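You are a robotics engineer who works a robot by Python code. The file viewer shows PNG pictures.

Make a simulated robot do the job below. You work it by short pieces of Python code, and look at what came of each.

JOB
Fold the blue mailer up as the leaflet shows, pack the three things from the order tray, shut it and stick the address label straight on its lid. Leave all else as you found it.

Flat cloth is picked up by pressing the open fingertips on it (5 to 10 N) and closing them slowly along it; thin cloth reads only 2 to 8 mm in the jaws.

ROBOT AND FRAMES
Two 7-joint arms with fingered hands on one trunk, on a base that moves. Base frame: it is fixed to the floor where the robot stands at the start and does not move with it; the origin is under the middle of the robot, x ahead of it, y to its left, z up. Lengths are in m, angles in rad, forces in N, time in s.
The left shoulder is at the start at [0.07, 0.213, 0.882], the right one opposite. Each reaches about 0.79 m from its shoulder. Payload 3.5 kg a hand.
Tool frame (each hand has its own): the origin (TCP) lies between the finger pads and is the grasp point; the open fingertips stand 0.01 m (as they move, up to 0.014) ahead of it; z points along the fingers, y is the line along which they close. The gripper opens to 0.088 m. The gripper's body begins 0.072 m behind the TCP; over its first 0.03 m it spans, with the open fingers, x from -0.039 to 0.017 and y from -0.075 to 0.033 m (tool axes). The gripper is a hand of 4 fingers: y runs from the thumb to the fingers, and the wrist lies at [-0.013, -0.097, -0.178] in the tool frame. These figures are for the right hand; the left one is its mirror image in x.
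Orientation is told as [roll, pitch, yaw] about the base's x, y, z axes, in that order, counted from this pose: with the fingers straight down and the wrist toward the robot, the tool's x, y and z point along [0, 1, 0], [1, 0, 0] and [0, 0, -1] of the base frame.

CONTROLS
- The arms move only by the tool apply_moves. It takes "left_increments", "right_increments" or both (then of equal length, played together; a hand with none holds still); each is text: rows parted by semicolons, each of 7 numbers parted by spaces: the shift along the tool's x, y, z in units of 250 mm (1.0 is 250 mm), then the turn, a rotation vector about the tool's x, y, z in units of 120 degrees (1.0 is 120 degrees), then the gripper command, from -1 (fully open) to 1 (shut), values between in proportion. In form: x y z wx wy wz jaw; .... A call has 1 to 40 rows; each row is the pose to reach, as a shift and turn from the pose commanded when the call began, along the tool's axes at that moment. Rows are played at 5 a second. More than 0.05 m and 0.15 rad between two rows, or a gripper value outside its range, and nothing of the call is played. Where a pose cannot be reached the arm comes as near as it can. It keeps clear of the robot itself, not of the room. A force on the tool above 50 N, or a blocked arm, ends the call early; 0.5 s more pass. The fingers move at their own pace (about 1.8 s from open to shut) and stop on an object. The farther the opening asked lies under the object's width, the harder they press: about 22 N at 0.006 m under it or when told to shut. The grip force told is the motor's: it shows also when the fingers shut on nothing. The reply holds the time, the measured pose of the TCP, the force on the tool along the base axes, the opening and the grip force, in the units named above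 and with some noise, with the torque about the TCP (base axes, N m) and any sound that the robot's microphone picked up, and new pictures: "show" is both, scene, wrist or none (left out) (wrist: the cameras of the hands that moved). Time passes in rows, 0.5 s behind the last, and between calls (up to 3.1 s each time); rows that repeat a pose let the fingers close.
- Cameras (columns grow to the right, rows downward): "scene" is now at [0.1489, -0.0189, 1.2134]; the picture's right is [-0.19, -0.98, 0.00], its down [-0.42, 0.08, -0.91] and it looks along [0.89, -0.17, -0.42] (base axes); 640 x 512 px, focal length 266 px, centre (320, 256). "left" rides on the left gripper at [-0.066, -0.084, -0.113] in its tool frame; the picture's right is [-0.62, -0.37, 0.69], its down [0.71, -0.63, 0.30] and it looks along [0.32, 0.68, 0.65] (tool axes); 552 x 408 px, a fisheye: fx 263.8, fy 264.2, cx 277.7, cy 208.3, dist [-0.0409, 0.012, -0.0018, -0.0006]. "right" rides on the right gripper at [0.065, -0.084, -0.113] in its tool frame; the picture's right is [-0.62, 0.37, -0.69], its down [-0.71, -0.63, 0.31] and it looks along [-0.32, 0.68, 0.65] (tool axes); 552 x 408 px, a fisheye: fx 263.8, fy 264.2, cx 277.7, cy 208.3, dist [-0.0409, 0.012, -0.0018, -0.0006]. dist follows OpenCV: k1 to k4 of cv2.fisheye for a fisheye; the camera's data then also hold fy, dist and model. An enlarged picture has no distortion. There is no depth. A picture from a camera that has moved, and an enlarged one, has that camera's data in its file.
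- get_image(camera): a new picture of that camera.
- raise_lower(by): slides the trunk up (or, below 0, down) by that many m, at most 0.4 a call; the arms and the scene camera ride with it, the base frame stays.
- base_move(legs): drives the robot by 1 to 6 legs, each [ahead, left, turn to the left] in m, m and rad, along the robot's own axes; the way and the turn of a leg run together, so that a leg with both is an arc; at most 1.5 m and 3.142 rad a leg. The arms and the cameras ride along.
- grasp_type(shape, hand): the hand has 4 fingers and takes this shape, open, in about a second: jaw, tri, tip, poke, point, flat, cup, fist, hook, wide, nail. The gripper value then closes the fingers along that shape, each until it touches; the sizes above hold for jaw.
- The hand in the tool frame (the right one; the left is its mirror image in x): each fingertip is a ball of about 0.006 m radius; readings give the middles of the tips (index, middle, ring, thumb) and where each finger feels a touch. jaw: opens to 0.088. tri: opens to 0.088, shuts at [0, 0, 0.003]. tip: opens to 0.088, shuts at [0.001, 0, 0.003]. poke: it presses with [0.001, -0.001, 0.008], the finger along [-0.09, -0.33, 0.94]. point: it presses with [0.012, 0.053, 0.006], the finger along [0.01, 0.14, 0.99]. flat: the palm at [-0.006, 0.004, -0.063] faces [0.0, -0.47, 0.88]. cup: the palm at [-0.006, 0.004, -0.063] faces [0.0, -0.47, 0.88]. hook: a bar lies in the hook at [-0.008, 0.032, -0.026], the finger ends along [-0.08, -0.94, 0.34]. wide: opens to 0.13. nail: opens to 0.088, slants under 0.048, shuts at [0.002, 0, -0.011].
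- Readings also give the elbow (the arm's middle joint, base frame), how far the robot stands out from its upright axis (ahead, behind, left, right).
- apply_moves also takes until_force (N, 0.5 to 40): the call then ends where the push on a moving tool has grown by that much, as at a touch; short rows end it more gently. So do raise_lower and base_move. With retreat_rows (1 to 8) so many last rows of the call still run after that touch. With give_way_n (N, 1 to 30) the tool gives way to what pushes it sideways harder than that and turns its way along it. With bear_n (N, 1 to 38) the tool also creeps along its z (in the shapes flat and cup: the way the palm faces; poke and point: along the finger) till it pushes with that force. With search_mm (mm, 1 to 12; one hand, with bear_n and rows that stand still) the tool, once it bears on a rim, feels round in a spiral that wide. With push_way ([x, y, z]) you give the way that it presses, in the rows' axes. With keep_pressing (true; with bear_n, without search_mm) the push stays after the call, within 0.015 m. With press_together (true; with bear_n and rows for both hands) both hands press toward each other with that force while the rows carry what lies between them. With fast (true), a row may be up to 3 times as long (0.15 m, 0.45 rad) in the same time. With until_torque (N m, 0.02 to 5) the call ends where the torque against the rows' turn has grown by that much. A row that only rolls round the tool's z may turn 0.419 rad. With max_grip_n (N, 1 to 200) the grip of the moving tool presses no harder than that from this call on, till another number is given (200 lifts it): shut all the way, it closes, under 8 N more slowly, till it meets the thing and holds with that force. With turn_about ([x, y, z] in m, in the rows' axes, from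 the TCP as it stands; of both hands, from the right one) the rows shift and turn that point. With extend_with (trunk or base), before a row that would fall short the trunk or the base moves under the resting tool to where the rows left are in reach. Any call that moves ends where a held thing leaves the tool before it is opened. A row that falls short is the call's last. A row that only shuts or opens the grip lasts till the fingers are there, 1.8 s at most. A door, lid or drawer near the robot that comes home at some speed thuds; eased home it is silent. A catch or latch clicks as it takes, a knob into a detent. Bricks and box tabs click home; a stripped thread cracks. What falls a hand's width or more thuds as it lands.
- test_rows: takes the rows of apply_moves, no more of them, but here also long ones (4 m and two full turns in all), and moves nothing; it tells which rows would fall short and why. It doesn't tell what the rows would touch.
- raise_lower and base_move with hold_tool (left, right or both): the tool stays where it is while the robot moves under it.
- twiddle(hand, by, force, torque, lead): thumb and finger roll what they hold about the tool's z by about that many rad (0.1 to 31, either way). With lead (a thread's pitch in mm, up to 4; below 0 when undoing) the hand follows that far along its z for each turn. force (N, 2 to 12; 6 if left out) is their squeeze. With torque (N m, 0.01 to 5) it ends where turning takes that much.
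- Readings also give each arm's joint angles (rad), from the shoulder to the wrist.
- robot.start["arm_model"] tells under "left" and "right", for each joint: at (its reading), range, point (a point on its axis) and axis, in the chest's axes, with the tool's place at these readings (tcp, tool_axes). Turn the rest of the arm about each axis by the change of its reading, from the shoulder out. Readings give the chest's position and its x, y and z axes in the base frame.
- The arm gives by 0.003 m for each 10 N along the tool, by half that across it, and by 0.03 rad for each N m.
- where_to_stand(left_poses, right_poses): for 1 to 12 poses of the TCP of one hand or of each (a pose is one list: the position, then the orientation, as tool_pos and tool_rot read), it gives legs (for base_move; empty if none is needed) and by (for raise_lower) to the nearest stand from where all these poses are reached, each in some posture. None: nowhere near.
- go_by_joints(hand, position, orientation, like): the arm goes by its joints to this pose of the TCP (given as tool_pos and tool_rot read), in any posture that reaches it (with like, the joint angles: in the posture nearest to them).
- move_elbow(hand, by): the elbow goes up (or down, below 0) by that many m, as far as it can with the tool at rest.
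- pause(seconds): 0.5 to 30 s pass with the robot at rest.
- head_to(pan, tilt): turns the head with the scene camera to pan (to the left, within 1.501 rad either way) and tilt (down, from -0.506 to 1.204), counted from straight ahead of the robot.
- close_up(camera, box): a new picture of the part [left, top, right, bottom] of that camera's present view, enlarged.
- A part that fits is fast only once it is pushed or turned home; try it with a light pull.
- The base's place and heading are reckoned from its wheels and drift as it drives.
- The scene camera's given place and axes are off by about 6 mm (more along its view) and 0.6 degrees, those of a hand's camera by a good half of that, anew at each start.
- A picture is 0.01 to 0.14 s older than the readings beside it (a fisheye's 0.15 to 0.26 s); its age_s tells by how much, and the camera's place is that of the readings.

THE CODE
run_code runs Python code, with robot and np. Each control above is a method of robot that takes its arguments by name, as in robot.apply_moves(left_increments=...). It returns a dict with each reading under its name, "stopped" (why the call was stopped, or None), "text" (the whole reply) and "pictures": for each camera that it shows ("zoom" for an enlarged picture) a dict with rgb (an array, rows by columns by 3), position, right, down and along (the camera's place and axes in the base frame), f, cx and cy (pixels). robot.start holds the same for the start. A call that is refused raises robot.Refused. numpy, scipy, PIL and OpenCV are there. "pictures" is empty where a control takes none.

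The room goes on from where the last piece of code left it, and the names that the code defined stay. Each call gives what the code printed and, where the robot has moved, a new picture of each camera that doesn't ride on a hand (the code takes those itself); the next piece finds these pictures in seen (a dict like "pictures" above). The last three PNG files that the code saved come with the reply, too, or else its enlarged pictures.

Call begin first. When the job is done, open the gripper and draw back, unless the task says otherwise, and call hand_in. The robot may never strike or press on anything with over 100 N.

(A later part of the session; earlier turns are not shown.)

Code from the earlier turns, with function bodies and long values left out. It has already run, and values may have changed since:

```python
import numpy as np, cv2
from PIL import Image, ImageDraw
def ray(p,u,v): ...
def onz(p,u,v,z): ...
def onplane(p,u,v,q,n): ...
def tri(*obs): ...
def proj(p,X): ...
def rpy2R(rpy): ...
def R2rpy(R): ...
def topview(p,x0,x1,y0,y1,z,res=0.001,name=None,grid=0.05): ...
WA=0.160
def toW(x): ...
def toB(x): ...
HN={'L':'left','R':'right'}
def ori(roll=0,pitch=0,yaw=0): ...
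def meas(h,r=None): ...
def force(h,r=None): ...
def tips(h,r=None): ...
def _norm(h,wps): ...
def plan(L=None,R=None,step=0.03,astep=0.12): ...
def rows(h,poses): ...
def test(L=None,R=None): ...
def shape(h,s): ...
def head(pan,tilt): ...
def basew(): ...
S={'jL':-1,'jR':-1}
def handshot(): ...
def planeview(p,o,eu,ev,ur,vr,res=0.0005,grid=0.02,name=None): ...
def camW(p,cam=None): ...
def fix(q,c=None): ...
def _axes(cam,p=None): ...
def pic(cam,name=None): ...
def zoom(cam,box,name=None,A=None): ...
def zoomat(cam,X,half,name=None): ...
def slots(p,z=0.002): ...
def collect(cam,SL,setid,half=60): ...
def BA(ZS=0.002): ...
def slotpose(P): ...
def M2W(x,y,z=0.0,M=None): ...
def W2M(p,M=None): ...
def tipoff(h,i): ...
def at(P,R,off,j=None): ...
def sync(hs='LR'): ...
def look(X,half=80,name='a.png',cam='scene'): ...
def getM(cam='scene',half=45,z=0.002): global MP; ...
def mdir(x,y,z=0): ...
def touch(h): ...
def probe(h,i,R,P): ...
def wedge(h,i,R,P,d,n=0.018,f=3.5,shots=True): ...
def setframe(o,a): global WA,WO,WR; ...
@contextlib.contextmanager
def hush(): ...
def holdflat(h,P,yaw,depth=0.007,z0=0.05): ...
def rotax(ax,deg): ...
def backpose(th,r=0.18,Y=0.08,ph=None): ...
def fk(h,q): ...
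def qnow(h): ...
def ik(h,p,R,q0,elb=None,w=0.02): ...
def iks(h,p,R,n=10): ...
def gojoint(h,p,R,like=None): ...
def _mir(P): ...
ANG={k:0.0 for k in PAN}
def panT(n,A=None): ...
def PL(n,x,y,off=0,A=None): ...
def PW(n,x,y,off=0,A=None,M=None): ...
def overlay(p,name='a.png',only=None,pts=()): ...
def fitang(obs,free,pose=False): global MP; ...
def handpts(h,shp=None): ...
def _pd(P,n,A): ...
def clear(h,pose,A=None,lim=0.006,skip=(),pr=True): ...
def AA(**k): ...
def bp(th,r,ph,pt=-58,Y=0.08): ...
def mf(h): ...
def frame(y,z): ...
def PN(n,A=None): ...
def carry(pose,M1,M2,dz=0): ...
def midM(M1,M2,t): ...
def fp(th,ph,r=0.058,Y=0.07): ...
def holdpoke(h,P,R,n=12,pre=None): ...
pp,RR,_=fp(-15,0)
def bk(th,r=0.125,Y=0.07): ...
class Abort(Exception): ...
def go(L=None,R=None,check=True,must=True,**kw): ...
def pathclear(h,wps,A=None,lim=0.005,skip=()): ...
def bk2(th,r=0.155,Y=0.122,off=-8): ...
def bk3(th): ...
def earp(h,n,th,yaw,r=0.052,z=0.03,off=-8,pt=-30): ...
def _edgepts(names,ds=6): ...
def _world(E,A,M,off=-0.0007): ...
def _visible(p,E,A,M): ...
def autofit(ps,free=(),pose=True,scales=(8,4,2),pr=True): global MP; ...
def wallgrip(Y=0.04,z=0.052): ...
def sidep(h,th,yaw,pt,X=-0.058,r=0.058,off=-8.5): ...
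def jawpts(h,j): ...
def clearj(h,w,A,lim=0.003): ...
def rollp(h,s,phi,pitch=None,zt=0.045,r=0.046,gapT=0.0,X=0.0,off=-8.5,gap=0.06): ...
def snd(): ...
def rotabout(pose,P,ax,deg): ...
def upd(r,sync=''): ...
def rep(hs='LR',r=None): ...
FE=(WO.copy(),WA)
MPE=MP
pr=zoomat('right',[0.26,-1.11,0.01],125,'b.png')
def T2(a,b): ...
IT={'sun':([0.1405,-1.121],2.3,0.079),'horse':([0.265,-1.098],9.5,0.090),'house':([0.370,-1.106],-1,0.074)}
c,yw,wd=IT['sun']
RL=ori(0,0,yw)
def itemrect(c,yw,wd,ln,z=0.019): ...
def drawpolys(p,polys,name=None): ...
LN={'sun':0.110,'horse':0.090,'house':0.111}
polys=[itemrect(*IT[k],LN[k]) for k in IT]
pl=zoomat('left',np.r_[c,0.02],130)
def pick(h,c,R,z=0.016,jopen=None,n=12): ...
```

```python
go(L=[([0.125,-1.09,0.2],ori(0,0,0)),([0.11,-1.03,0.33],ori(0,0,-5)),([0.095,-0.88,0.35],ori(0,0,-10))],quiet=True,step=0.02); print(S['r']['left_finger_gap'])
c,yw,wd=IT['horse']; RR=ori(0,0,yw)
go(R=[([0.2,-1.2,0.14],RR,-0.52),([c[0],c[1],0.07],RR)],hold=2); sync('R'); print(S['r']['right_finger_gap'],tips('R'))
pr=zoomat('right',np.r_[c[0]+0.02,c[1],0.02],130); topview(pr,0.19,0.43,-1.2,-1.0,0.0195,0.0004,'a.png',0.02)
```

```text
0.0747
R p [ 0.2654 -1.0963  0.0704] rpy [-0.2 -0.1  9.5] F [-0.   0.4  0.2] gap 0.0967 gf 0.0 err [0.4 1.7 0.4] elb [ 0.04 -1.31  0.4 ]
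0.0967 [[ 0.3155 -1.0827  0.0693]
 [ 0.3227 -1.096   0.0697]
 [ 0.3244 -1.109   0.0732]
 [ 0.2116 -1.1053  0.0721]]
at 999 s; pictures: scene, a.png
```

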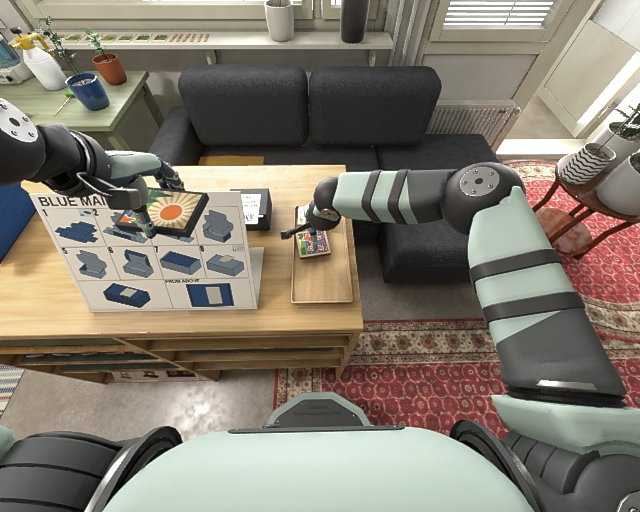

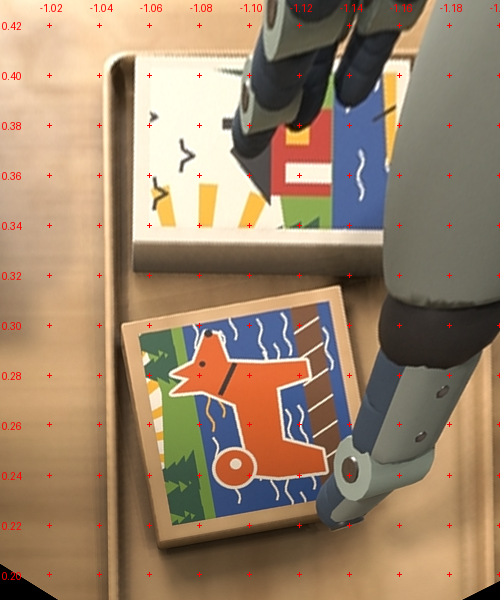

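```python
pick('R',[0.2640,-1.0965],RR,z=0.0150); pic('right','right.png')
go(R=[([0.24,-1.13,0.15],ori(0,0,5)),([0.12,-1.27,0.30],ori(0,0,10)),([0.095,-1.29,0.35],ori(0,0,10))],quiet=True,step=0.02); print(S['r']['right_finger_gap'],S['r']['left_finger_gap'],S['r']['stands out'])
zoomat('scene',[0.27,-1.11,0.01],62,'a.png')
```

```text
down [ 0.262  -1.0969  0.0145] []
grip 0.0881 12.1 [[0.0051, 0.0445, -0.0015], [-0.0094, 0.0435, 0.003], [-0.0228, 0.0444, 0.0006], [0.0008, -0.0467, -0.0009]] [-0.34 -0.17  1.35]
STOPPED: stopped in row 2 (right hand): the held thing left the tool; the commanded pose is now the
R p [ 0.2615 -1.0962  0.026 ] rpy [0.3 0.  9.4] F [ 0.3  0.1 -0.8] gap 0.0305 gf 12.3 err [ -2.5   0.3 -39. ] elb [ 0.05 -1.31  0.38]
Traceback (most recent call last):
  File "code119", line 1, in <module>
    pick('R',[0.2640,-1.0965],RR,z=0.0150); pic('right','right.png')
    ~~~~^^^^^^^^^^^^^^^^^^^^^^^^^^^^^^^^^^
  File "code116", line 8, in pick
    p=S[h][0]; go(**{h:[(p+[0,0,0.012],)]},step=0.003,quiet=True); go(**{h:[(p+[0,0,0.05],)]},step=0.008,hold=4,quiet=True)
                                                                   ~~^^^^^^^^^^^^^^^^^^^^^^^^^^^^^^^^^^^^^^^^^^^^^^^^^^^^^^
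Abort: move ended short
at 1007 s; pictures: scene
```

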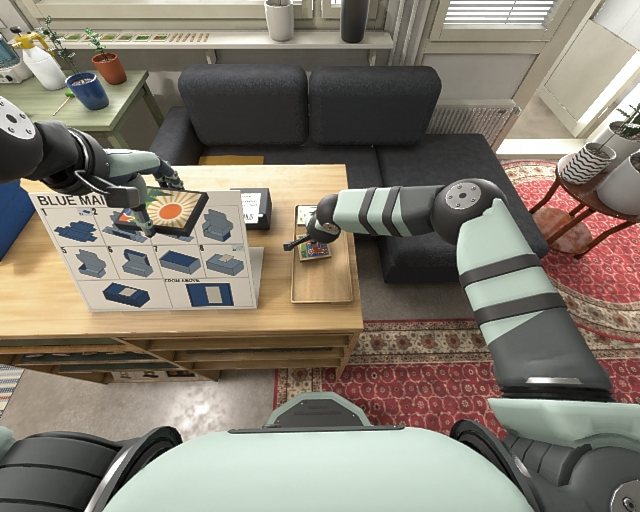

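```python
sync('R'); go(R=[(S['R'][0]+[0,0,0.045],RR)],quiet=True); go(R=[(None,None,-0.52)],hold=5,quiet=True)
pr=zoomat('right',np.r_[c[0]+0.02,c[1],0.02],130); topview(pr,0.19,0.43,-1.2,-1.0,0.0195,0.0004,'a.png',0.02)
print(S['r']['left_finger_gap'],S['r']['left_gripper_force'],S['r'].get('left_touch'),S['r']['left_fingertips'])
t,R=meas('L'); zoomat('left',t+R@[0,-0.045,0.0],50,'b.png'); zoomat('scene',t,40,'c.png')
```

```text
0.0739 12.2 [[-0.005, 0.039, 0.0013], [0.009, 0.039, 0.0031], [0.0228, 0.0383, 0.0008], [-0.0004, -0.0414, -0.0014]] [[-0.0054, 0.0415, 0.0028], [0.0085, 0.0424, 0.0025], [0.0236, 0.0428, 0.0009], [-0.0002, -0.0455, 0.0014]]
at 1011 s; pictures: scene, a.png, b.png, c.png
```

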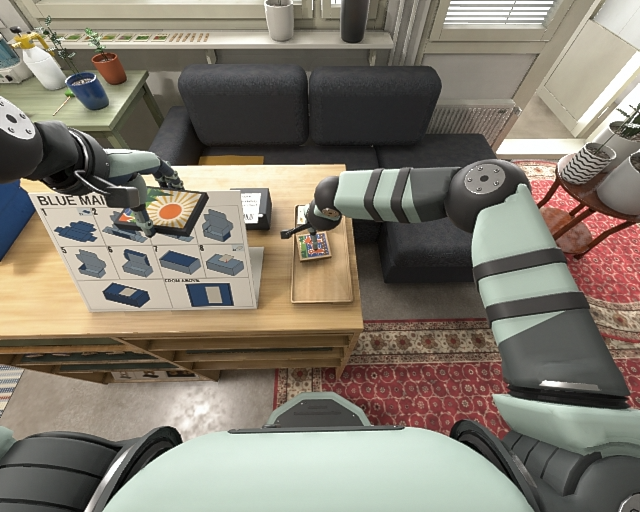

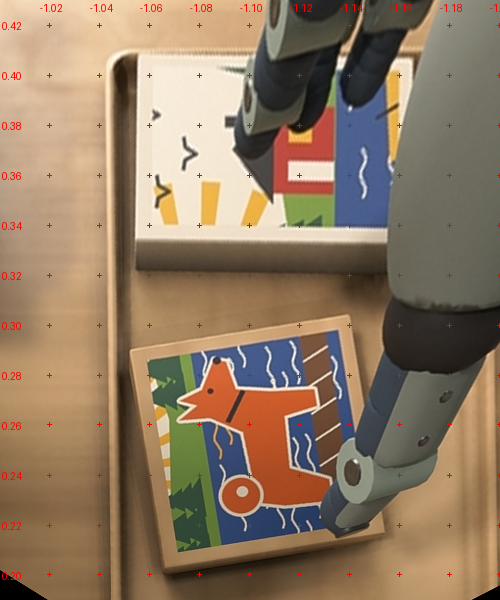

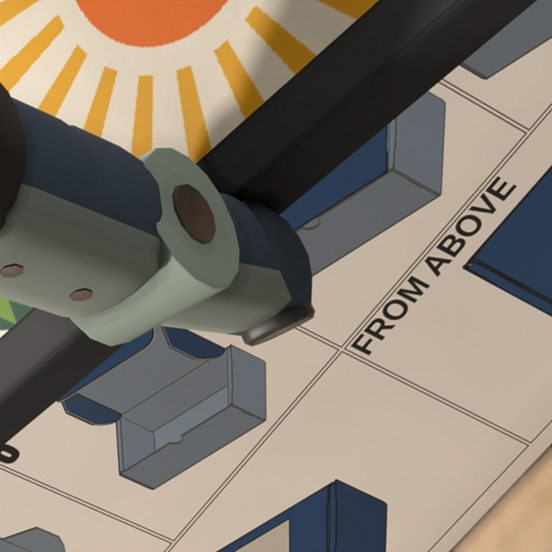

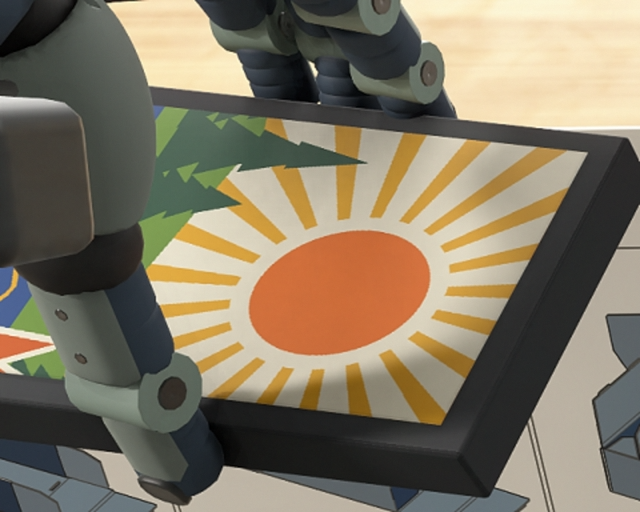

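```python
go(R=[([0.24,-1.15,0.15],ori(0,0,5)),([0.15,-1.33,0.2],ori(0,0,10))],quiet=True)
def heldshot(h,o=(0,-0.03,0.0),half=70):
    t,R=meas(h); p=robot.get_image(camera=HN[h])['pictures'][HN[h]]
    return zoom(HN[h],BOXH[h])['rgb']
BOXH={'L':[260,190,380,310],'R':[172,190,292,310]}
def shift(a,b):
    g=lambda x:cv2.cvtColor(x,cv2.COLOR_RGB2GRAY).astype(np.float32)
    t=g(a)[150:400,150:400]; r=cv2.matchTemplate(g(b),t,cv2.TM_CCOEFF_NORMED); _,m,_,l=cv2.minMaxLoc(r); return l[0]-150,l[1]-150,round(m,2)
a0=heldshot('L')
go(L=[([0.11,-1.03,0.33],ori(0,0,-5)),([0.125,-1.11,0.2],ori(0,0,0)),([0.133,-1.123,0.032],ori(0,0,2))],quiet=True,step=0.02)
a1=heldshot('L'); print(shift(a0,a1),S['r']['left_finger_gap'],S['r'].get('left_touch'))
for k in range(2):
    upd(robot.pause(seconds=20)); a2=heldshot('L'); print(shift(a0,a2),S['r']['left_finger_gap'],S['r'].get('left_touch'))
Image.fromarray(np.hstack([a0,a2])).save('a.png')
```

```text
(4, 3, 0.83) 0.0744 [[-0.0043, 0.0378, 0.0014], [0.0087, 0.0382, 0.003], [0.0232, 0.0386, 0.0022], [-0.0005, -0.0419, -0.0024]]
(-3, -2, 0.83) 0.0744 [[-0.005, 0.0388, 0.0008], [0.0095, 0.0396, 0.0038], [0.0235, 0.0396, 0.0009], [0.0003, -0.041, -0.0017]]
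(4, 5, 0.82) 0.0744 [[-0.0057, 0.0381, 0.0008], [0.01, 0.0383, 0.0034], [0.0226, 0.0378, 0.0002], [-0.0003, -0.042, -0.0023]]
at 1060 s; pictures: scene, a.png
```

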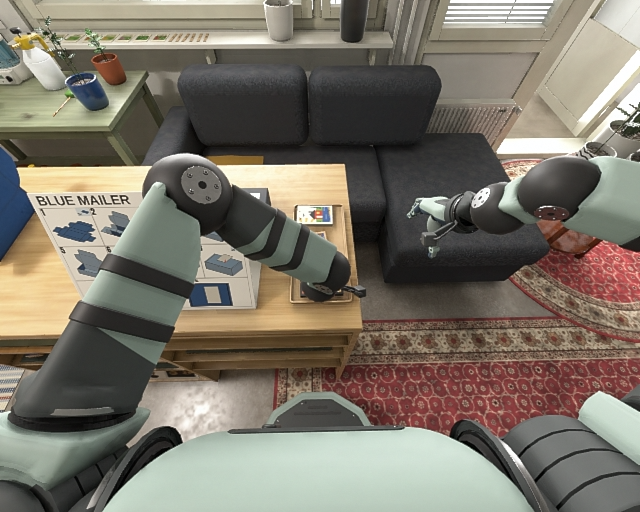

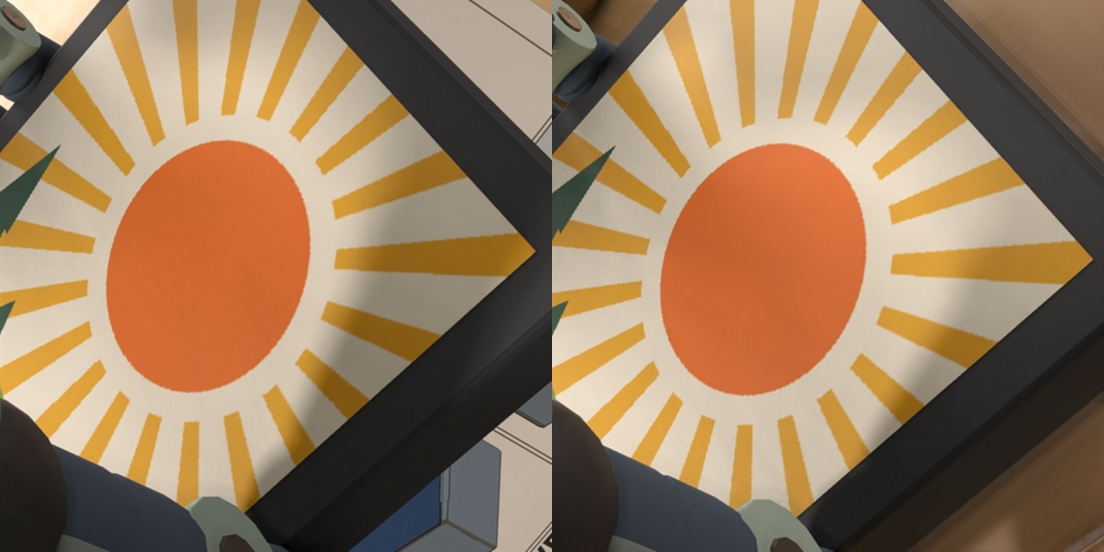

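```python
sync('L'); RL=ori(0,0,2.3)
go(L=[([0.1395,-1.123,0.026],RL)],quiet=True,step=0.004,hold=1)
go(L=[([0.1395,-1.123,0.010],RL)],quiet=True,step=0.002,until_force=2); z1=meas('L')[0][2]
go(L=[(None,None,-0.95)],hold=5,quiet=True)
go(L=[(S['L'][0]+[0,0,-0.008],RL)],quiet=True,step=0.001,until_force=2); print(z1,meas('L')[0],tips('L'),S['r'].get('left_touch'))
go(L=[(S['L'][0]+[0,0,0.0007],RL)],quiet=True)
go(L=[(None,None,0.6)],hold=6,max_grip_n=11,quiet=True); print('grip',S['r']['left_finger_gap'],S['r'].get('left_touch'),mf('L'))
p=S['L'][0]; go(L=[(p+[0,0,0.02],)],step=0.003,quiet=True,hold=3); a0=heldshot('L')
p=S['L'][0]; go(L=[(p+[0,0,0.02],),(p,),(p+[0,0.02,0.01],),(p+[0,-0.02,0.01],),(p+[0.015,0,0.02],),(p,)],step=0.045,quiet=True,hold=3)
print(shift(a0,heldshot('L')),S['r']['left_finger_gap'],S['r'].get('left_touch'),mf('L'))
t,R=meas('L'); zoomat('left',t+R@[0,-0.045,0.0],50,'b.png')
```

```text
STOPPED: stopped in row 8 (left hand): the force on the tool changed by as much as was asked; the c
L p [ 0.1404 -1.1218  0.0144] rpy [0.6 0.1 2.2] F [-0.5  0.7 -0.6] gap 0.0732 gf 11.6 err [0.9 1.2 4.4] elb [ 0.03 -0.97  0.42]
STOPPED: stopped in row 4 (left hand): the force on the tool changed by as much as was asked; the c
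L p [ 0.1399 -1.121   0.0145] rpy [ 0.4 -0.1  2.3] F [0.  0.1 1.3] gap 0.0865 gf 0.0 err [-0.5  0.8  8.1] elb [ 0.03 -0.97  0.41]
0.014399999999999972 [ 0.1399 -1.121   0.0145] [[ 0.1894 -1.1235  0.0122]
 [ 0.1888 -1.1093  0.0105]
 [ 0.1877 -1.096   0.0152]
 [ 0.0907 -1.1224  0.0125]] [None, [0.007, 0.0512, 0.0095], None, None]
grip 0.0795 [[-0.0065, 0.0395, -0.0027], [0.0087, 0.0388, 0.0026], [0.0241, 0.0388, -0.0006], [0.0004, -0.0411, -0.0026]] [-0.06 -0.    1.39]
(6, 5, 1.0) 0.0819 [[-0.0059, 0.0377, -0.0017], [0.009, 0.0382, 0.004], [0.0228, 0.0378, 0.0005], [0.0006, -0.0426, -0.0019]] [ 0.21  0.28 -0.58]
at 1075 s; pictures: scene, b.png
```

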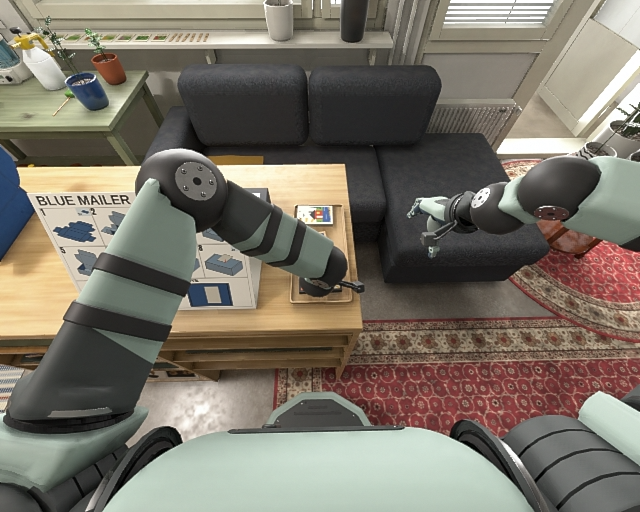

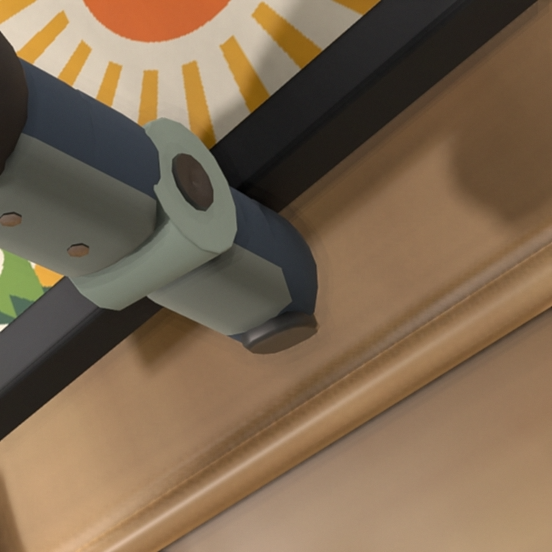

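```python
go(L=[([0.125,-1.10,0.2],ori(0,0,0)),([0.11,-1.03,0.33],ori(0,0,-5)),([0.095,-0.88,0.35],ori(0,0,-10))],quiet=True,step=0.02); print(S['r']['left_finger_gap'])
shape('R','jaw'); RR=ori(0,0,-0.5); c=[0.3705,-1.108]
test(R=[([0.28,-1.18,0.12],RR),([0.372,c[1],0.06],RR),([0.372,c[1],0.015],RR)])
go(R=[([0.28,-1.18,0.12],RR),([0.370,c[1],0.06],RR)],hold=1); sync('R')
pr=zoomat('right',np.r_[c[0],c[1],0.02],130); topview(pr,0.25,0.45,-1.2,-1.0,0.018,0.0004,'a.png',0.02); print(tips('R'))
```

```text
0.0819
every row is in reach
right fingertips at the last pose, as now bent (base frame): [[1.073, -0.513, 0.893], [1.08, -0.526, 0.893], [1.083, -0.54, 0.896], [0.978, -0.532, 0.895]]
R p [ 0.3732 -1.1063  0.0606] rpy [ 0.2 -0.1 -0.6] F [-0.1 -0.4  0.7] gap 0.0818 gf 0.1 err [3.2 1.7 0.6] elb [ 0.02 -1.21  0.33]
[[ 0.4201 -1.1015  0.0578]
 [ 0.4228 -1.1154  0.0571]
 [ 0.4233 -1.1309  0.0604]
 [ 0.3231 -1.1054  0.0593]]
at 1086 s; pictures: scene, a.png
```

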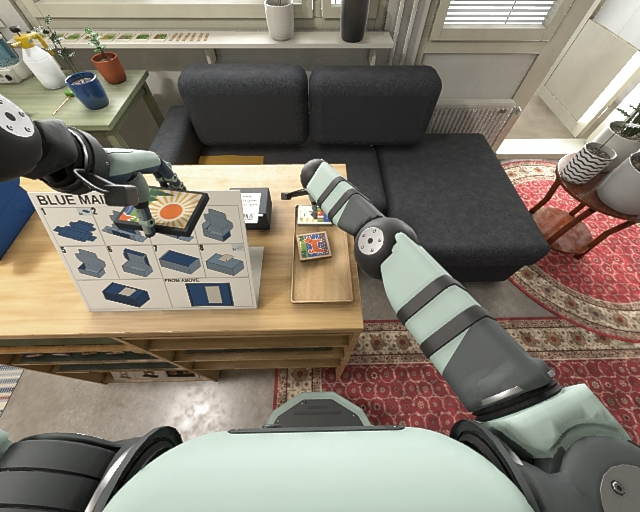

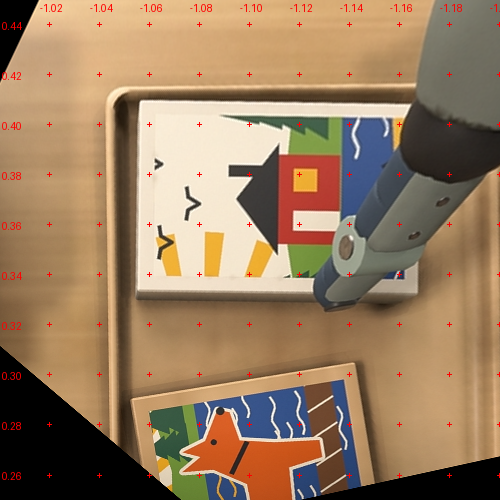

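```python
y=-1.108
go(R=[([0.3715,y,0.034],RR)],quiet=True,hold=1,step=0.01); sync('R')
go(R=[([0.3715,y,0.016],RR)],quiet=True,step=0.0015,until_force=1.5); print(tips('R'),S['r'].get('right_touch'))
z=S['R'][0][2]+0.0008
go(R=[([0.3715,y,z],RR),([0.353,y,z],RR)],quiet=True,step=0.002,until_force=4)
go(R=[([0.3565,y,z],RR)],quiet=True,step=0.002,hold=1)
pr=zoomat('right',[0.36,y,0.02],130); topview(pr,0.25,0.45,-1.2,-1.0,0.018,0.0004,'a.png',0.02); print(tips('R'))
```

```text
STOPPED: stopped in row 13 (right hand): the force on the tool changed by as much as was asked; the
R p [ 0.3724 -1.1091  0.0192] rpy [ 0.1 -0.2 -0.2] F [-0.3 -0.6 -0.3] gap 0.0823 gf 0.1 err [ 0.9 -1.1  3.2] elb [ 0.02 -1.21  0.3 ]
[[ 0.4214 -1.1036  0.0172]
 [ 0.4221 -1.1181  0.0158]
 [ 0.4228 -1.1336  0.0191]
 [ 0.3224 -1.1089  0.0178]] None
[[ 0.406  -1.103   0.0191]
 [ 0.4029 -1.1175  0.0168]
 [ 0.4055 -1.1322  0.021 ]
 [ 0.3052 -1.1068  0.0203]]
at 1097 s; pictures: scene, a.png
```

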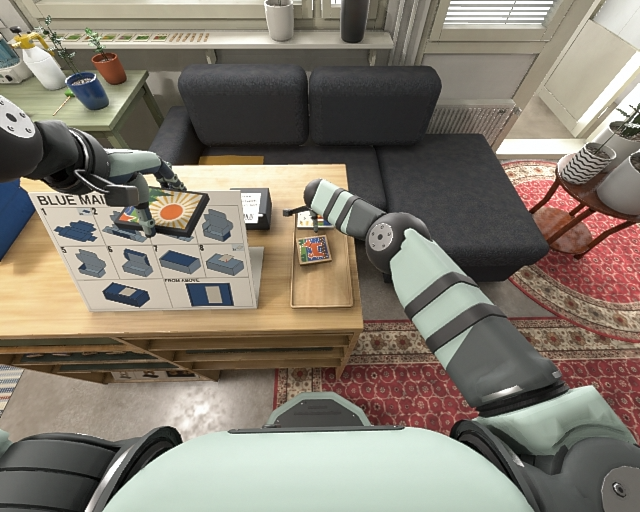

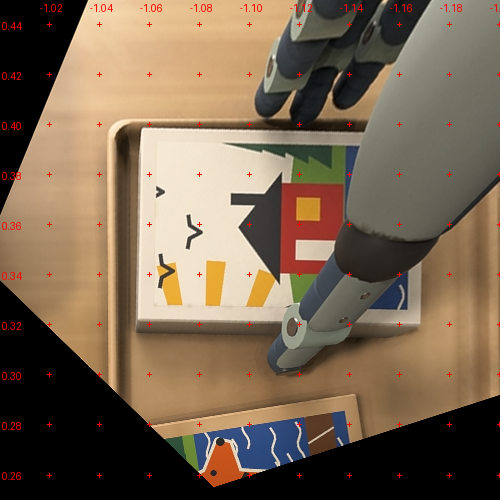

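```python
z+=0.003
go(R=[([0.3585,y,z],RR),([0.3585,y,z],RR),([0.340,y,z],RR)],quiet=True,step=0.002,until_force=4); print(tips('R'),S['r'].get('right_touch'))
go(R=[([0.3445,y,z],RR)],quiet=True,step=0.002,hold=1)
pr=zoomat('right',[0.35,y,0.02],130); topview(pr,0.25,0.45,-1.2,-1.0,0.018,0.0004,'a.png',0.02); print(tips('R'))
```

```text
[[ 0.3876 -1.1032  0.02  ]
 [ 0.3868 -1.1175  0.0183]
 [ 0.3871 -1.1324  0.022 ]
 [ 0.2869 -1.1071  0.0212]] [[0.0047, 0.0444, 0.0041], None, None, [0.0, -0.0513, 0.0067]]
[[ 0.3924 -1.1032  0.0207]
 [ 0.3927 -1.1185  0.019 ]
 [ 0.393  -1.1334  0.0227]
 [ 0.2928 -1.1081  0.0219]]
at 1105 s; pictures: scene, a.png
```

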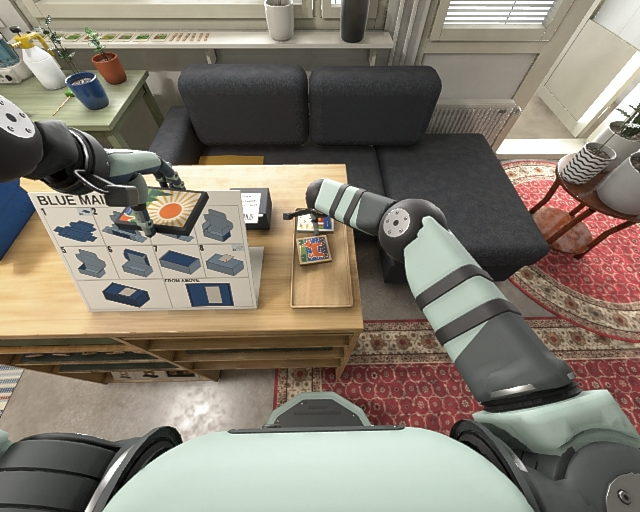

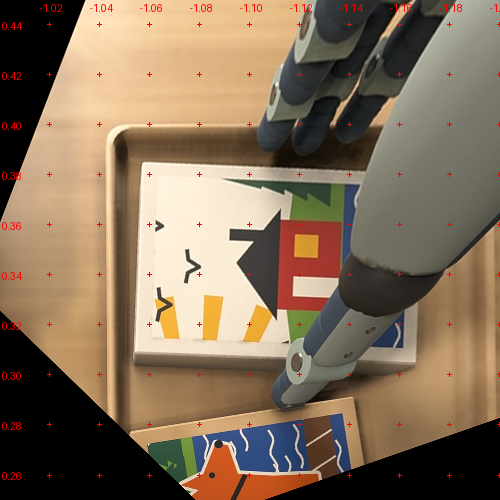

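```python
RR=ori(0,0,-2.3)
go(R=[([0.3465,y,z],RR,-0.86)],quiet=True,hold=4); print(tips('R'))
go(R=[([0.3465,y,0.010],RR)],quiet=True,step=0.001,until_force=2); print(tips('R'),S['r'].get('right_touch'))
assert meas('R')[0][2]<0.017
go(R=[(S['R'][0]+[0,0,0.0007],RR)],quiet=True)
go(R=[(None,None,0.6)],hold=6,max_grip_n=10,quiet=True); print('grip',S['r']['right_finger_gap'],S['r'].get('right_touch'),mf('R'))
p=S['R'][0]; go(R=[(p+[0,0,0.008],)],step=0.002,quiet=True,hold=5); go(R=[(p+[0,0,0.018],)],step=0.002,quiet=True,hold=3); a0=heldshot('R')
p=S['R'][0]; go(R=[(p+[0,0,0.015],),(p,),(p+[0,0.02,0.005],),(p+[0,-0.02,0.005],),(p,)],step=0.045,quiet=True,hold=3)
print(shift(a0,heldshot('R')),S['r']['right_finger_gap'],S['r'].get('right_touch'),mf('R'))
upd(robot.pause(seconds=10)); print(shift(a0,heldshot('R'))); pic('right','right.png')
```

```text
[[ 0.392  -1.1058  0.018 ]
 [ 0.3928 -1.1192  0.0178]
 [ 0.3925 -1.133   0.0218]
 [ 0.2975 -1.1069  0.0205]]
STOPPED: stopped in row 11 (right hand): the force on the tool changed by as much as was asked; the
R p [ 0.3453 -1.1086  0.0138] rpy [-0.1  0.3 -2.1] F [-0.1 -0.4 -0.2] gap 0.081 gf 0.0 err [-1.2 -0.6  3.8] elb [ 0.03 -1.23  0.34]
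[[ 0.3923 -1.1055  0.01  ]
 [ 0.3931 -1.1189  0.0098]
 [ 0.3929 -1.1327  0.0139]
 [ 0.2972 -1.107   0.0123]] [None, [-0.0042, 0.0487, 0.0099], None, None]
grip 0.0733 [[0.0046, 0.0383, -0.0043], [-0.0092, 0.0374, 0.0026], [-0.0224, 0.0378, -0.0003], [0.0, -0.0375, -0.0002]] [-0.32  0.02  0.02]
(-1, -1, 0.99) 0.0739 [[0.0052, 0.0386, -0.0022], [-0.0095, 0.0376, 0.0025], [-0.0226, 0.0383, -0.0005], [0.0003, -0.0378, -0.0002]] [ 0.03  0.19 -0.92]
(-1, -3, 0.99)
at 1129 s; pictures: scene, right.png
```

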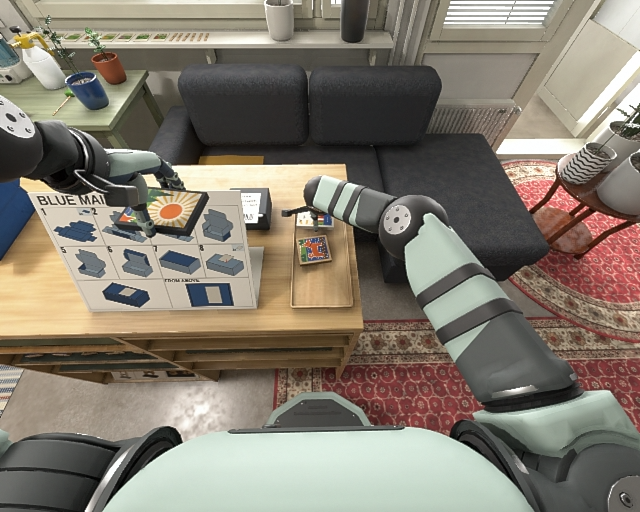

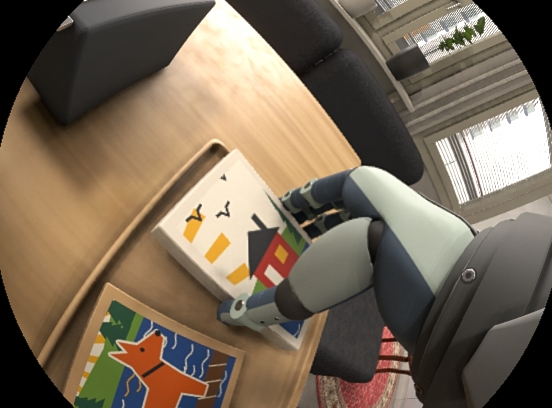

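```python
go(R=[([0.33,-1.12,0.12],ori(0,0,0)),([0.15,-1.26,0.30],ori(0,0,10)),([0.095,-1.30,0.35],ori(0,0,10))],quiet=True,step=0.02)
aL=heldshot('L'); aR=heldshot('R')
def drive_to(x,y,a,order='xy'):
    c,h=basew(); d=np.array([x-c[0],y-c[1]]); Rm=np.array([[np.cos(h),np.sin(h)],[-np.sin(h),np.cos(h)]]); l=Rm@d
    legs=[]
    if np.linalg.norm(l)>0.004:
        n=int(np.ceil(np.linalg.norm(l)/1.4)); legs+=[[float(l[0]/n),float(l[1]/n),0.0]]*n
    if abs(a-h)>0.01: legs.append([0,0,float(a-h)])
    if legs:
        r=upd(robot.base_move(legs=legs))
        if r['stopped']: raise Abort(r['stopped'])
    print(basew())
drive_to(-0.43,-1.10,0); drive_to(-0.43,-0.3,0); print(shift(aL,heldshot('L')),shift(aR,heldshot('R')))
drive_to(-0.43,0.43,0); drive_to(0.317,0.43,-np.pi/2); drive_to(0.317,0.37,-np.pi/2)
setframe(*FE); sync(); print(basew(),shift(aL,heldshot('L')),shift(aR,heldshot('R')))
head(0,1.0); MP=MPE; ANG.update(back=90,lid=-6); pb=look(M2W(0,0,0.08),140,None); overlay(pb)
```

```text
(array([-0.4302, -1.0996,  0.366 ]), np.float64(0.000989501016244359))
(array([-0.4234, -0.2947,  0.3619]), np.float64(0.0006933752920719734))
(1, 0, 0.49) (0, 0, 0.99)
(array([-0.4269,  0.4151,  0.3639]), np.float64(-0.005487994998822935))
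(array([0.3427, 0.4283, 0.364 ]), np.float64(-1.6152242447637606))
(array([0.3189, 0.3674, 0.3633]), np.float64(-1.5735237033049012))
(array([-0.3675,  0.0014,  0.3633]), np.float64(-0.0028261596860129894)) (11, 4, 0.54) (-3, -2, 0.88)
at 1159 s; pictures: scene, a.png
```

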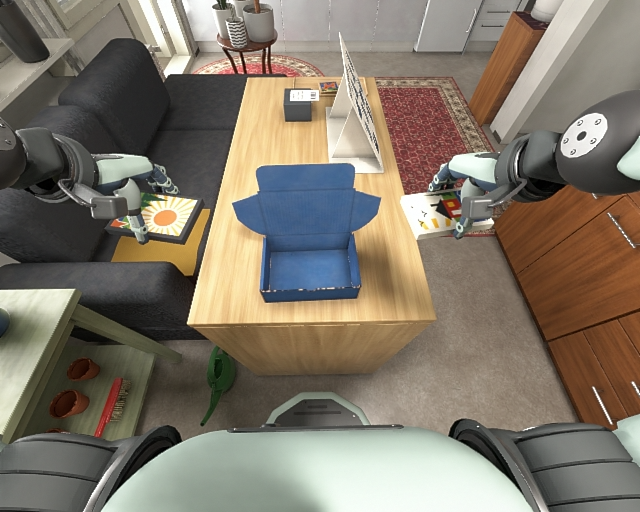

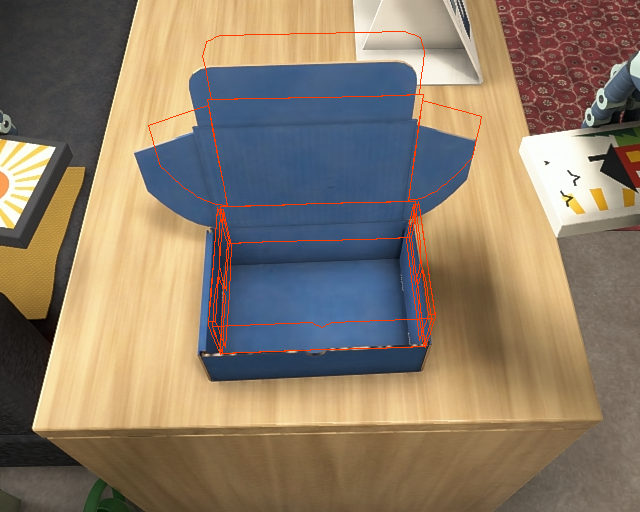

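```python
def anchor(p,a,b,ref=((0.0,0.311),(0.0,-0.311))):
    A=onz(p,*a,0.0); B=onz(p,*b,0.0); print(A,B,np.linalg.norm(A-B)); ref=np.array(ref)
    d=(A-B)[:2]; e=ref[0]-ref[1]; t=np.arctan2(d[1],d[0])-np.arctan2(e[1],e[0]); m=(A+B)/2; r=ref.mean(0)
    o=m-np.r_[np.cos(t)*r[0]-np.sin(t)*r[1],np.sin(t)*r[0]+np.cos(t)*r[1],0]
    setframe(toB(np.r_[o[:2],0]),WA+t); sync(); print('shift',o,np.degrees(t),basew())
anchor(pb,(34,430),(602,420))
pb=look(M2W(0,0,0.08),140,None); autofit(pb,['lid'],scales=(8,8,4,2)); overlay(pb); pic('left','left.png')
```

```text
[-0.0322  0.3161  0.    ] [-0.0292 -0.3045  0.    ] 0.6206093802898389
shift [-0.0307  0.0058  0.    ] 0.2801105247330106 (array([-0.3374, -0.004 ,  0.3645]), np.float64(-0.00771501061209304))
fit {'lid': -3.4} [0.1337 0.0064] 2.0 inl 0.69
at 1159 s; pictures: scene, a.png, left.png
```

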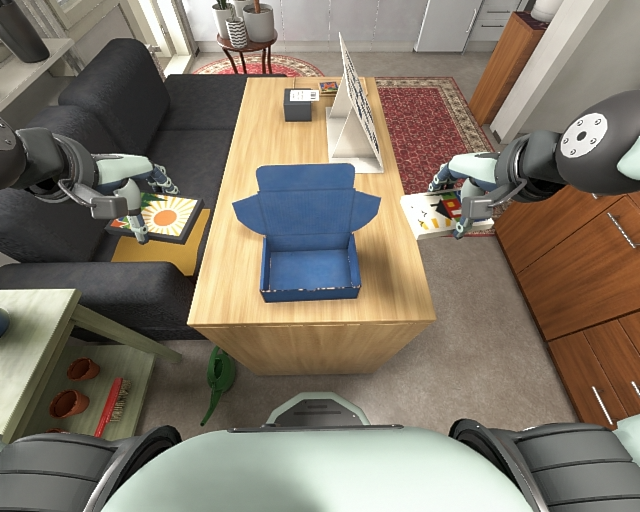

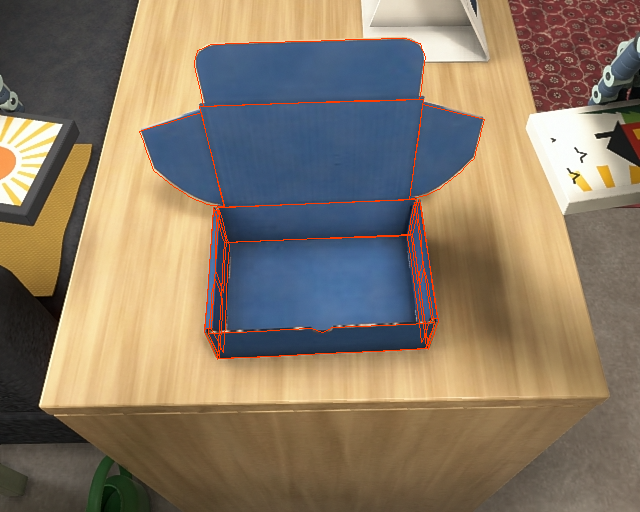

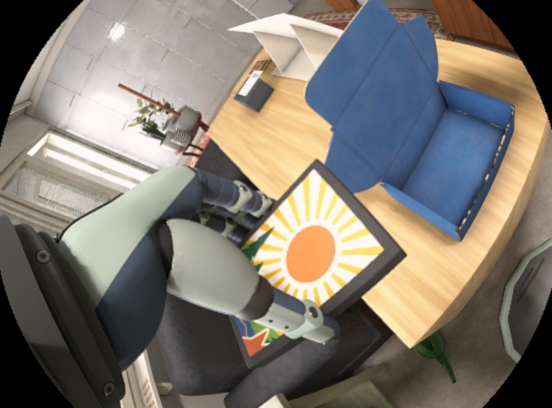

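```python
def place(h,zb,X=0.002,Y=0.0,jo=-0.95):
    yw=np.degrees(MP[1]); R=ori(0,0,yw); sg=1 if h=='L' else -1
    w=[(M2W(-0.025,sg*0.10,0.22),ori(0,0,yw-sg*5)),(M2W(X-0.005,Y,0.12),R),(M2W(X,Y,zb+0.03),R)]
    assert not pathclear(h,w,lim=0.003)
    go(**{h:w[:2]},step=0.02,quiet=True); sync(h)
    go(**{h:w[2:]},step=0.01,quiet=True,until_force=3); assert not S['r']['stopped']
    with hush(): go(**{h:[(M2W(X,Y,zb+0.002),R)]},step=0.0015,quiet=True,until_force=1.8)
    print('down',W2M(meas(h)[0]),S['r']['stopped'] is not None)
    assert meas(h)[0][2]<zb+0.014
    go(**{h:[(S[h][0]+[0,0,0.0005],None,jo)]},hold=4,quiet=True); print(touch(h))
    go(**{h:[(M2W(X,Y,0.11),R)]},step=0.008,quiet=True,until_force=3)
    go(**{h:[(M2W(-0.03,sg*0.12,0.2),ori(0,0,yw-sg*10)),(M2W(-0.04,sg*0.27,0.22),ori(0,0,yw-sg*15))]},quiet=True)
place('L',0.002)
pb=look(M2W(0,0,0.04),90,None); autofit(pb,[]); ims=[pb['rgb']]
place('R',0.015)
pb=look(M2W(0,0,0.04),90,None); ims.append(pb['rgb']); Image.fromarray(np.hstack(ims)).save('a.png')
```

```text
L path of 28 {}
down [ 0.001  -0.0002  0.0158] True
[]
fit {} [0.1338 0.0063] 1.9 inl 0.66
R path of 28 {}
down [ 0.0013 -0.0012  0.0272] True
[]
at 1206 s; pictures: scene, a.png
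```

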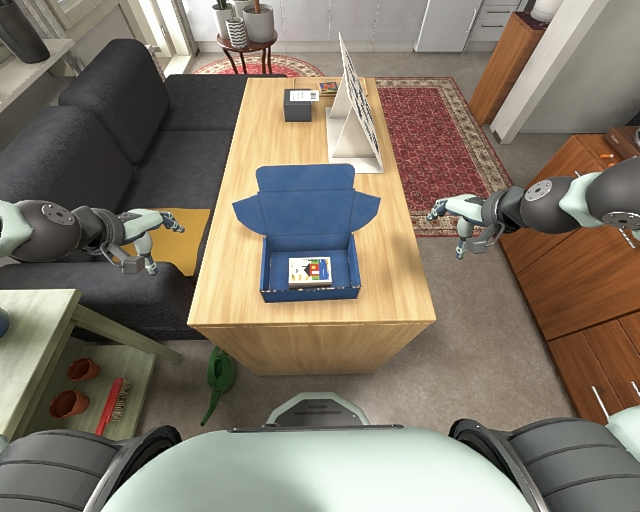

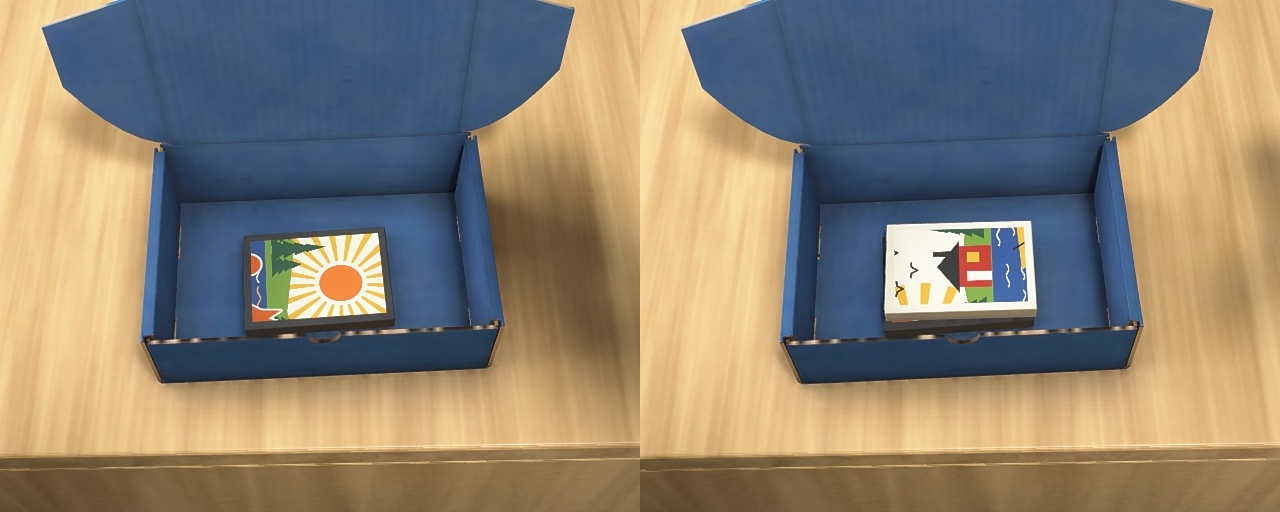

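```python
def toframeW():
    setframe(toB([0,-0.311,0]),WA+np.pi/2); sync()
def toframeE():
    setframe(toB([0.311,0,0]),WA-np.pi/2); sync()
MPE=MP
c,_=basew()
go(L=[([c[0]+0.415,0.21,0.35],ori(0,0,-10),-1)],R=[([c[0]+0.415,-0.21,0.35],ori(0,0,10),-1)],quiet=True)
toframeW(); print(basew())
drive_to(0.311,0.45,-np.pi/2); drive_to(-0.44,0.45,0); drive_to(-0.44,-1.10,0); head(0,1.0)
sync(); pb=look([0.15,-1.05,0],130,'a.png')
```

```text
(array([0.308 , 0.3367, 0.3643]), np.float64(-1.5785113374069897))
(array([0.3095, 0.4533, 0.3653]), np.float64(-1.5780174524930823))
(array([-0.4702,  0.454 ,  0.3646]), np.float64(0.017209585036242262))
(array([-0.43  , -1.0923,  0.3666]), np.float64(0.01732604629116806))
at 1230 s; pictures: scene, a.png
```

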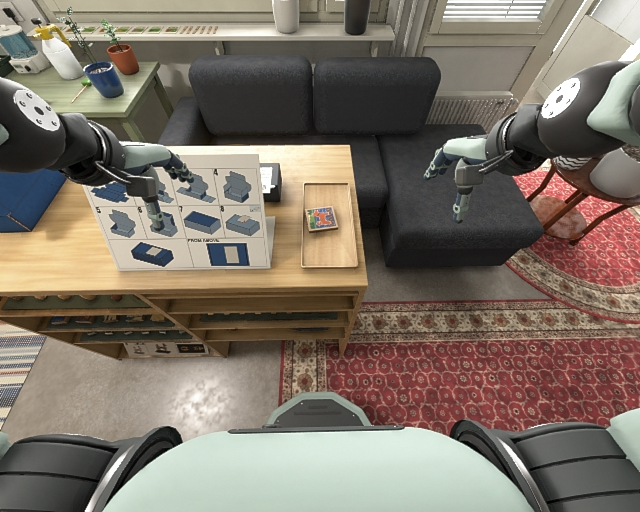

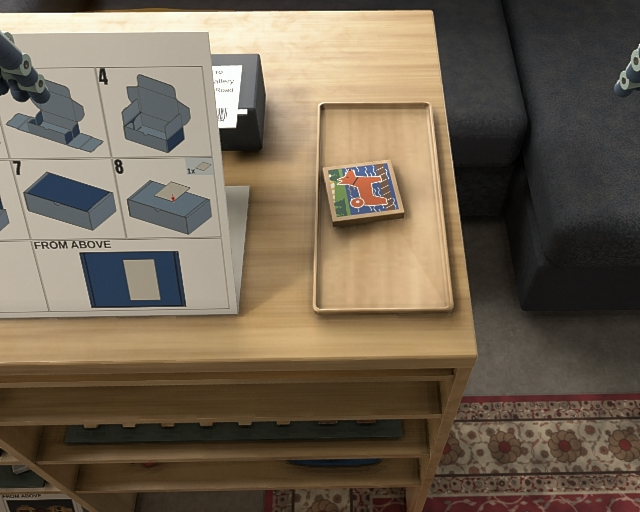

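```python
anchor(pb,(433,10),(476,356),ref=((0.632,-1.221),(0.008,-1.221)))
drive_to(-0.32,-1.10,0); sync()
shape('R','wide'); RR=ori(0,0,9)
go(R=[([0.2,-1.22,0.2],RR,-0.55),([0.24,-1.10,0.07],RR)],hold=2,quiet=True); sync('R')
pr=zoomat('right',[0.25,-1.10,0.02],130); topview(pr,0.15,0.42,-1.22,-1.02,0.018,0.0004,'a.png',0.02); print(tips('R'),S['r']['right_finger_gap'])
```

```text
[ 0.6424 -1.2136  0.    ] [ 0.0167 -1.2265  0.    ] 0.6258331179424765
shift [-0.0155 -0.0059  0.    ] 1.177994940251709 (array([-0.437 , -1.0758,  0.3664]), np.float64(-0.0030371532198080046))
(array([-0.3189, -1.1013,  0.3683]), np.float64(-0.0023306405155326185))
[[ 0.297  -1.0882  0.0724]
 [ 0.3007 -1.1015  0.0708]
 [ 0.3027 -1.115   0.0734]
 [ 0.1868 -1.1103  0.0726]] 0.0996
at 1242 s; pictures: scene, a.png
```

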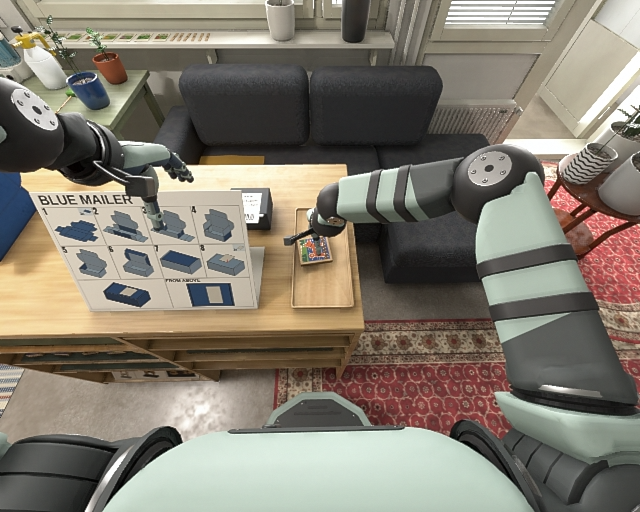

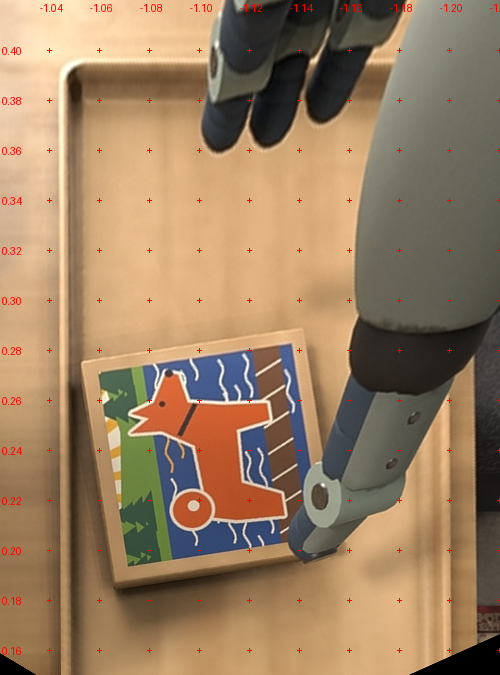

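```python
RR=ori(0,-1,8.7); c=[0.2385,-1.1005]
go(R=[(c+[0.035],RR,-0.50)],quiet=True,hold=3,step=0.01); sync('R'); go(R=[(c+[0.028],RR)],quiet=True)
with hush(): go(R=[(c+[0.004],RR)],quiet=True,step=0.0012,until_force=2)
print(meas('R')[0],tips('R'),S['r'].get('right_touch'))
assert meas('R')[0][2]<0.017
go(R=[(S['R'][0]+[0,0,0.0012],RR)],quiet=True)
go(R=[(None,None,0.6)],hold=10,max_grip_n=5,quiet=True); print('grip',S['r']['right_finger_gap'],S['r']['right_gripper_force'],S['r'].get('right_touch'),mf('R'),S['r']['right_fingertips'])
p=S['R'][0]; go(R=[(p+[0,0,0.006],)],step=0.0015,quiet=True,hold=5); a0=heldshot('R'); print(mf('R'),S['r']['right_finger_gap'],S['r'].get('right_touch'))
upd(robot.pause(seconds=10)); a1=heldshot('R'); print(shift(a0,a1),mf('R'),S['r']['right_finger_gap'],S['r'].get('right_touch'))
t,R=meas('R'); zoomat('right',t+R@[0,-0.05,0.0],50,'b.png')
```

```text
[ 0.2397 -1.0988  0.0101] [[ 0.2931 -1.0861  0.0103]
 [ 0.2952 -1.1     0.0098]
 [ 0.2977 -1.1132  0.0127]
 [ 0.1854 -1.1069  0.0102]] None
grip 0.0835 5.0 [[0.0052, 0.0411, -0.0032], [-0.009, 0.0446, 0.0066], [-0.0234, 0.0414, 0.0003], [0.0, -0.0493, -0.0049]] [-0.19 -0.28  2.72] [[0.0052, 0.0459, 0.0027], [-0.0088, 0.0442, 0.0034], [-0.0236, 0.0456, -0.0002], [0.0006, -0.0544, 0.0004]]
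[ 0.06 -0.33 -0.71] 0.0848 [[0.0047, 0.0411, -0.0034], [-0.0095, 0.0411, 0.003], [-0.0234, 0.0411, -0.0007], [0.0011, -0.0486, -0.0047]]
(0, 1, 0.99) [ 0.06 -0.06 -0.84] 0.0853 [[0.0048, 0.0405, -0.0027], [-0.0098, 0.041, 0.0029], [-0.0232, 0.0406, -0.0001], [0.0014, -0.0491, -0.0036]]
at 1268 s; pictures: scene, b.png
```

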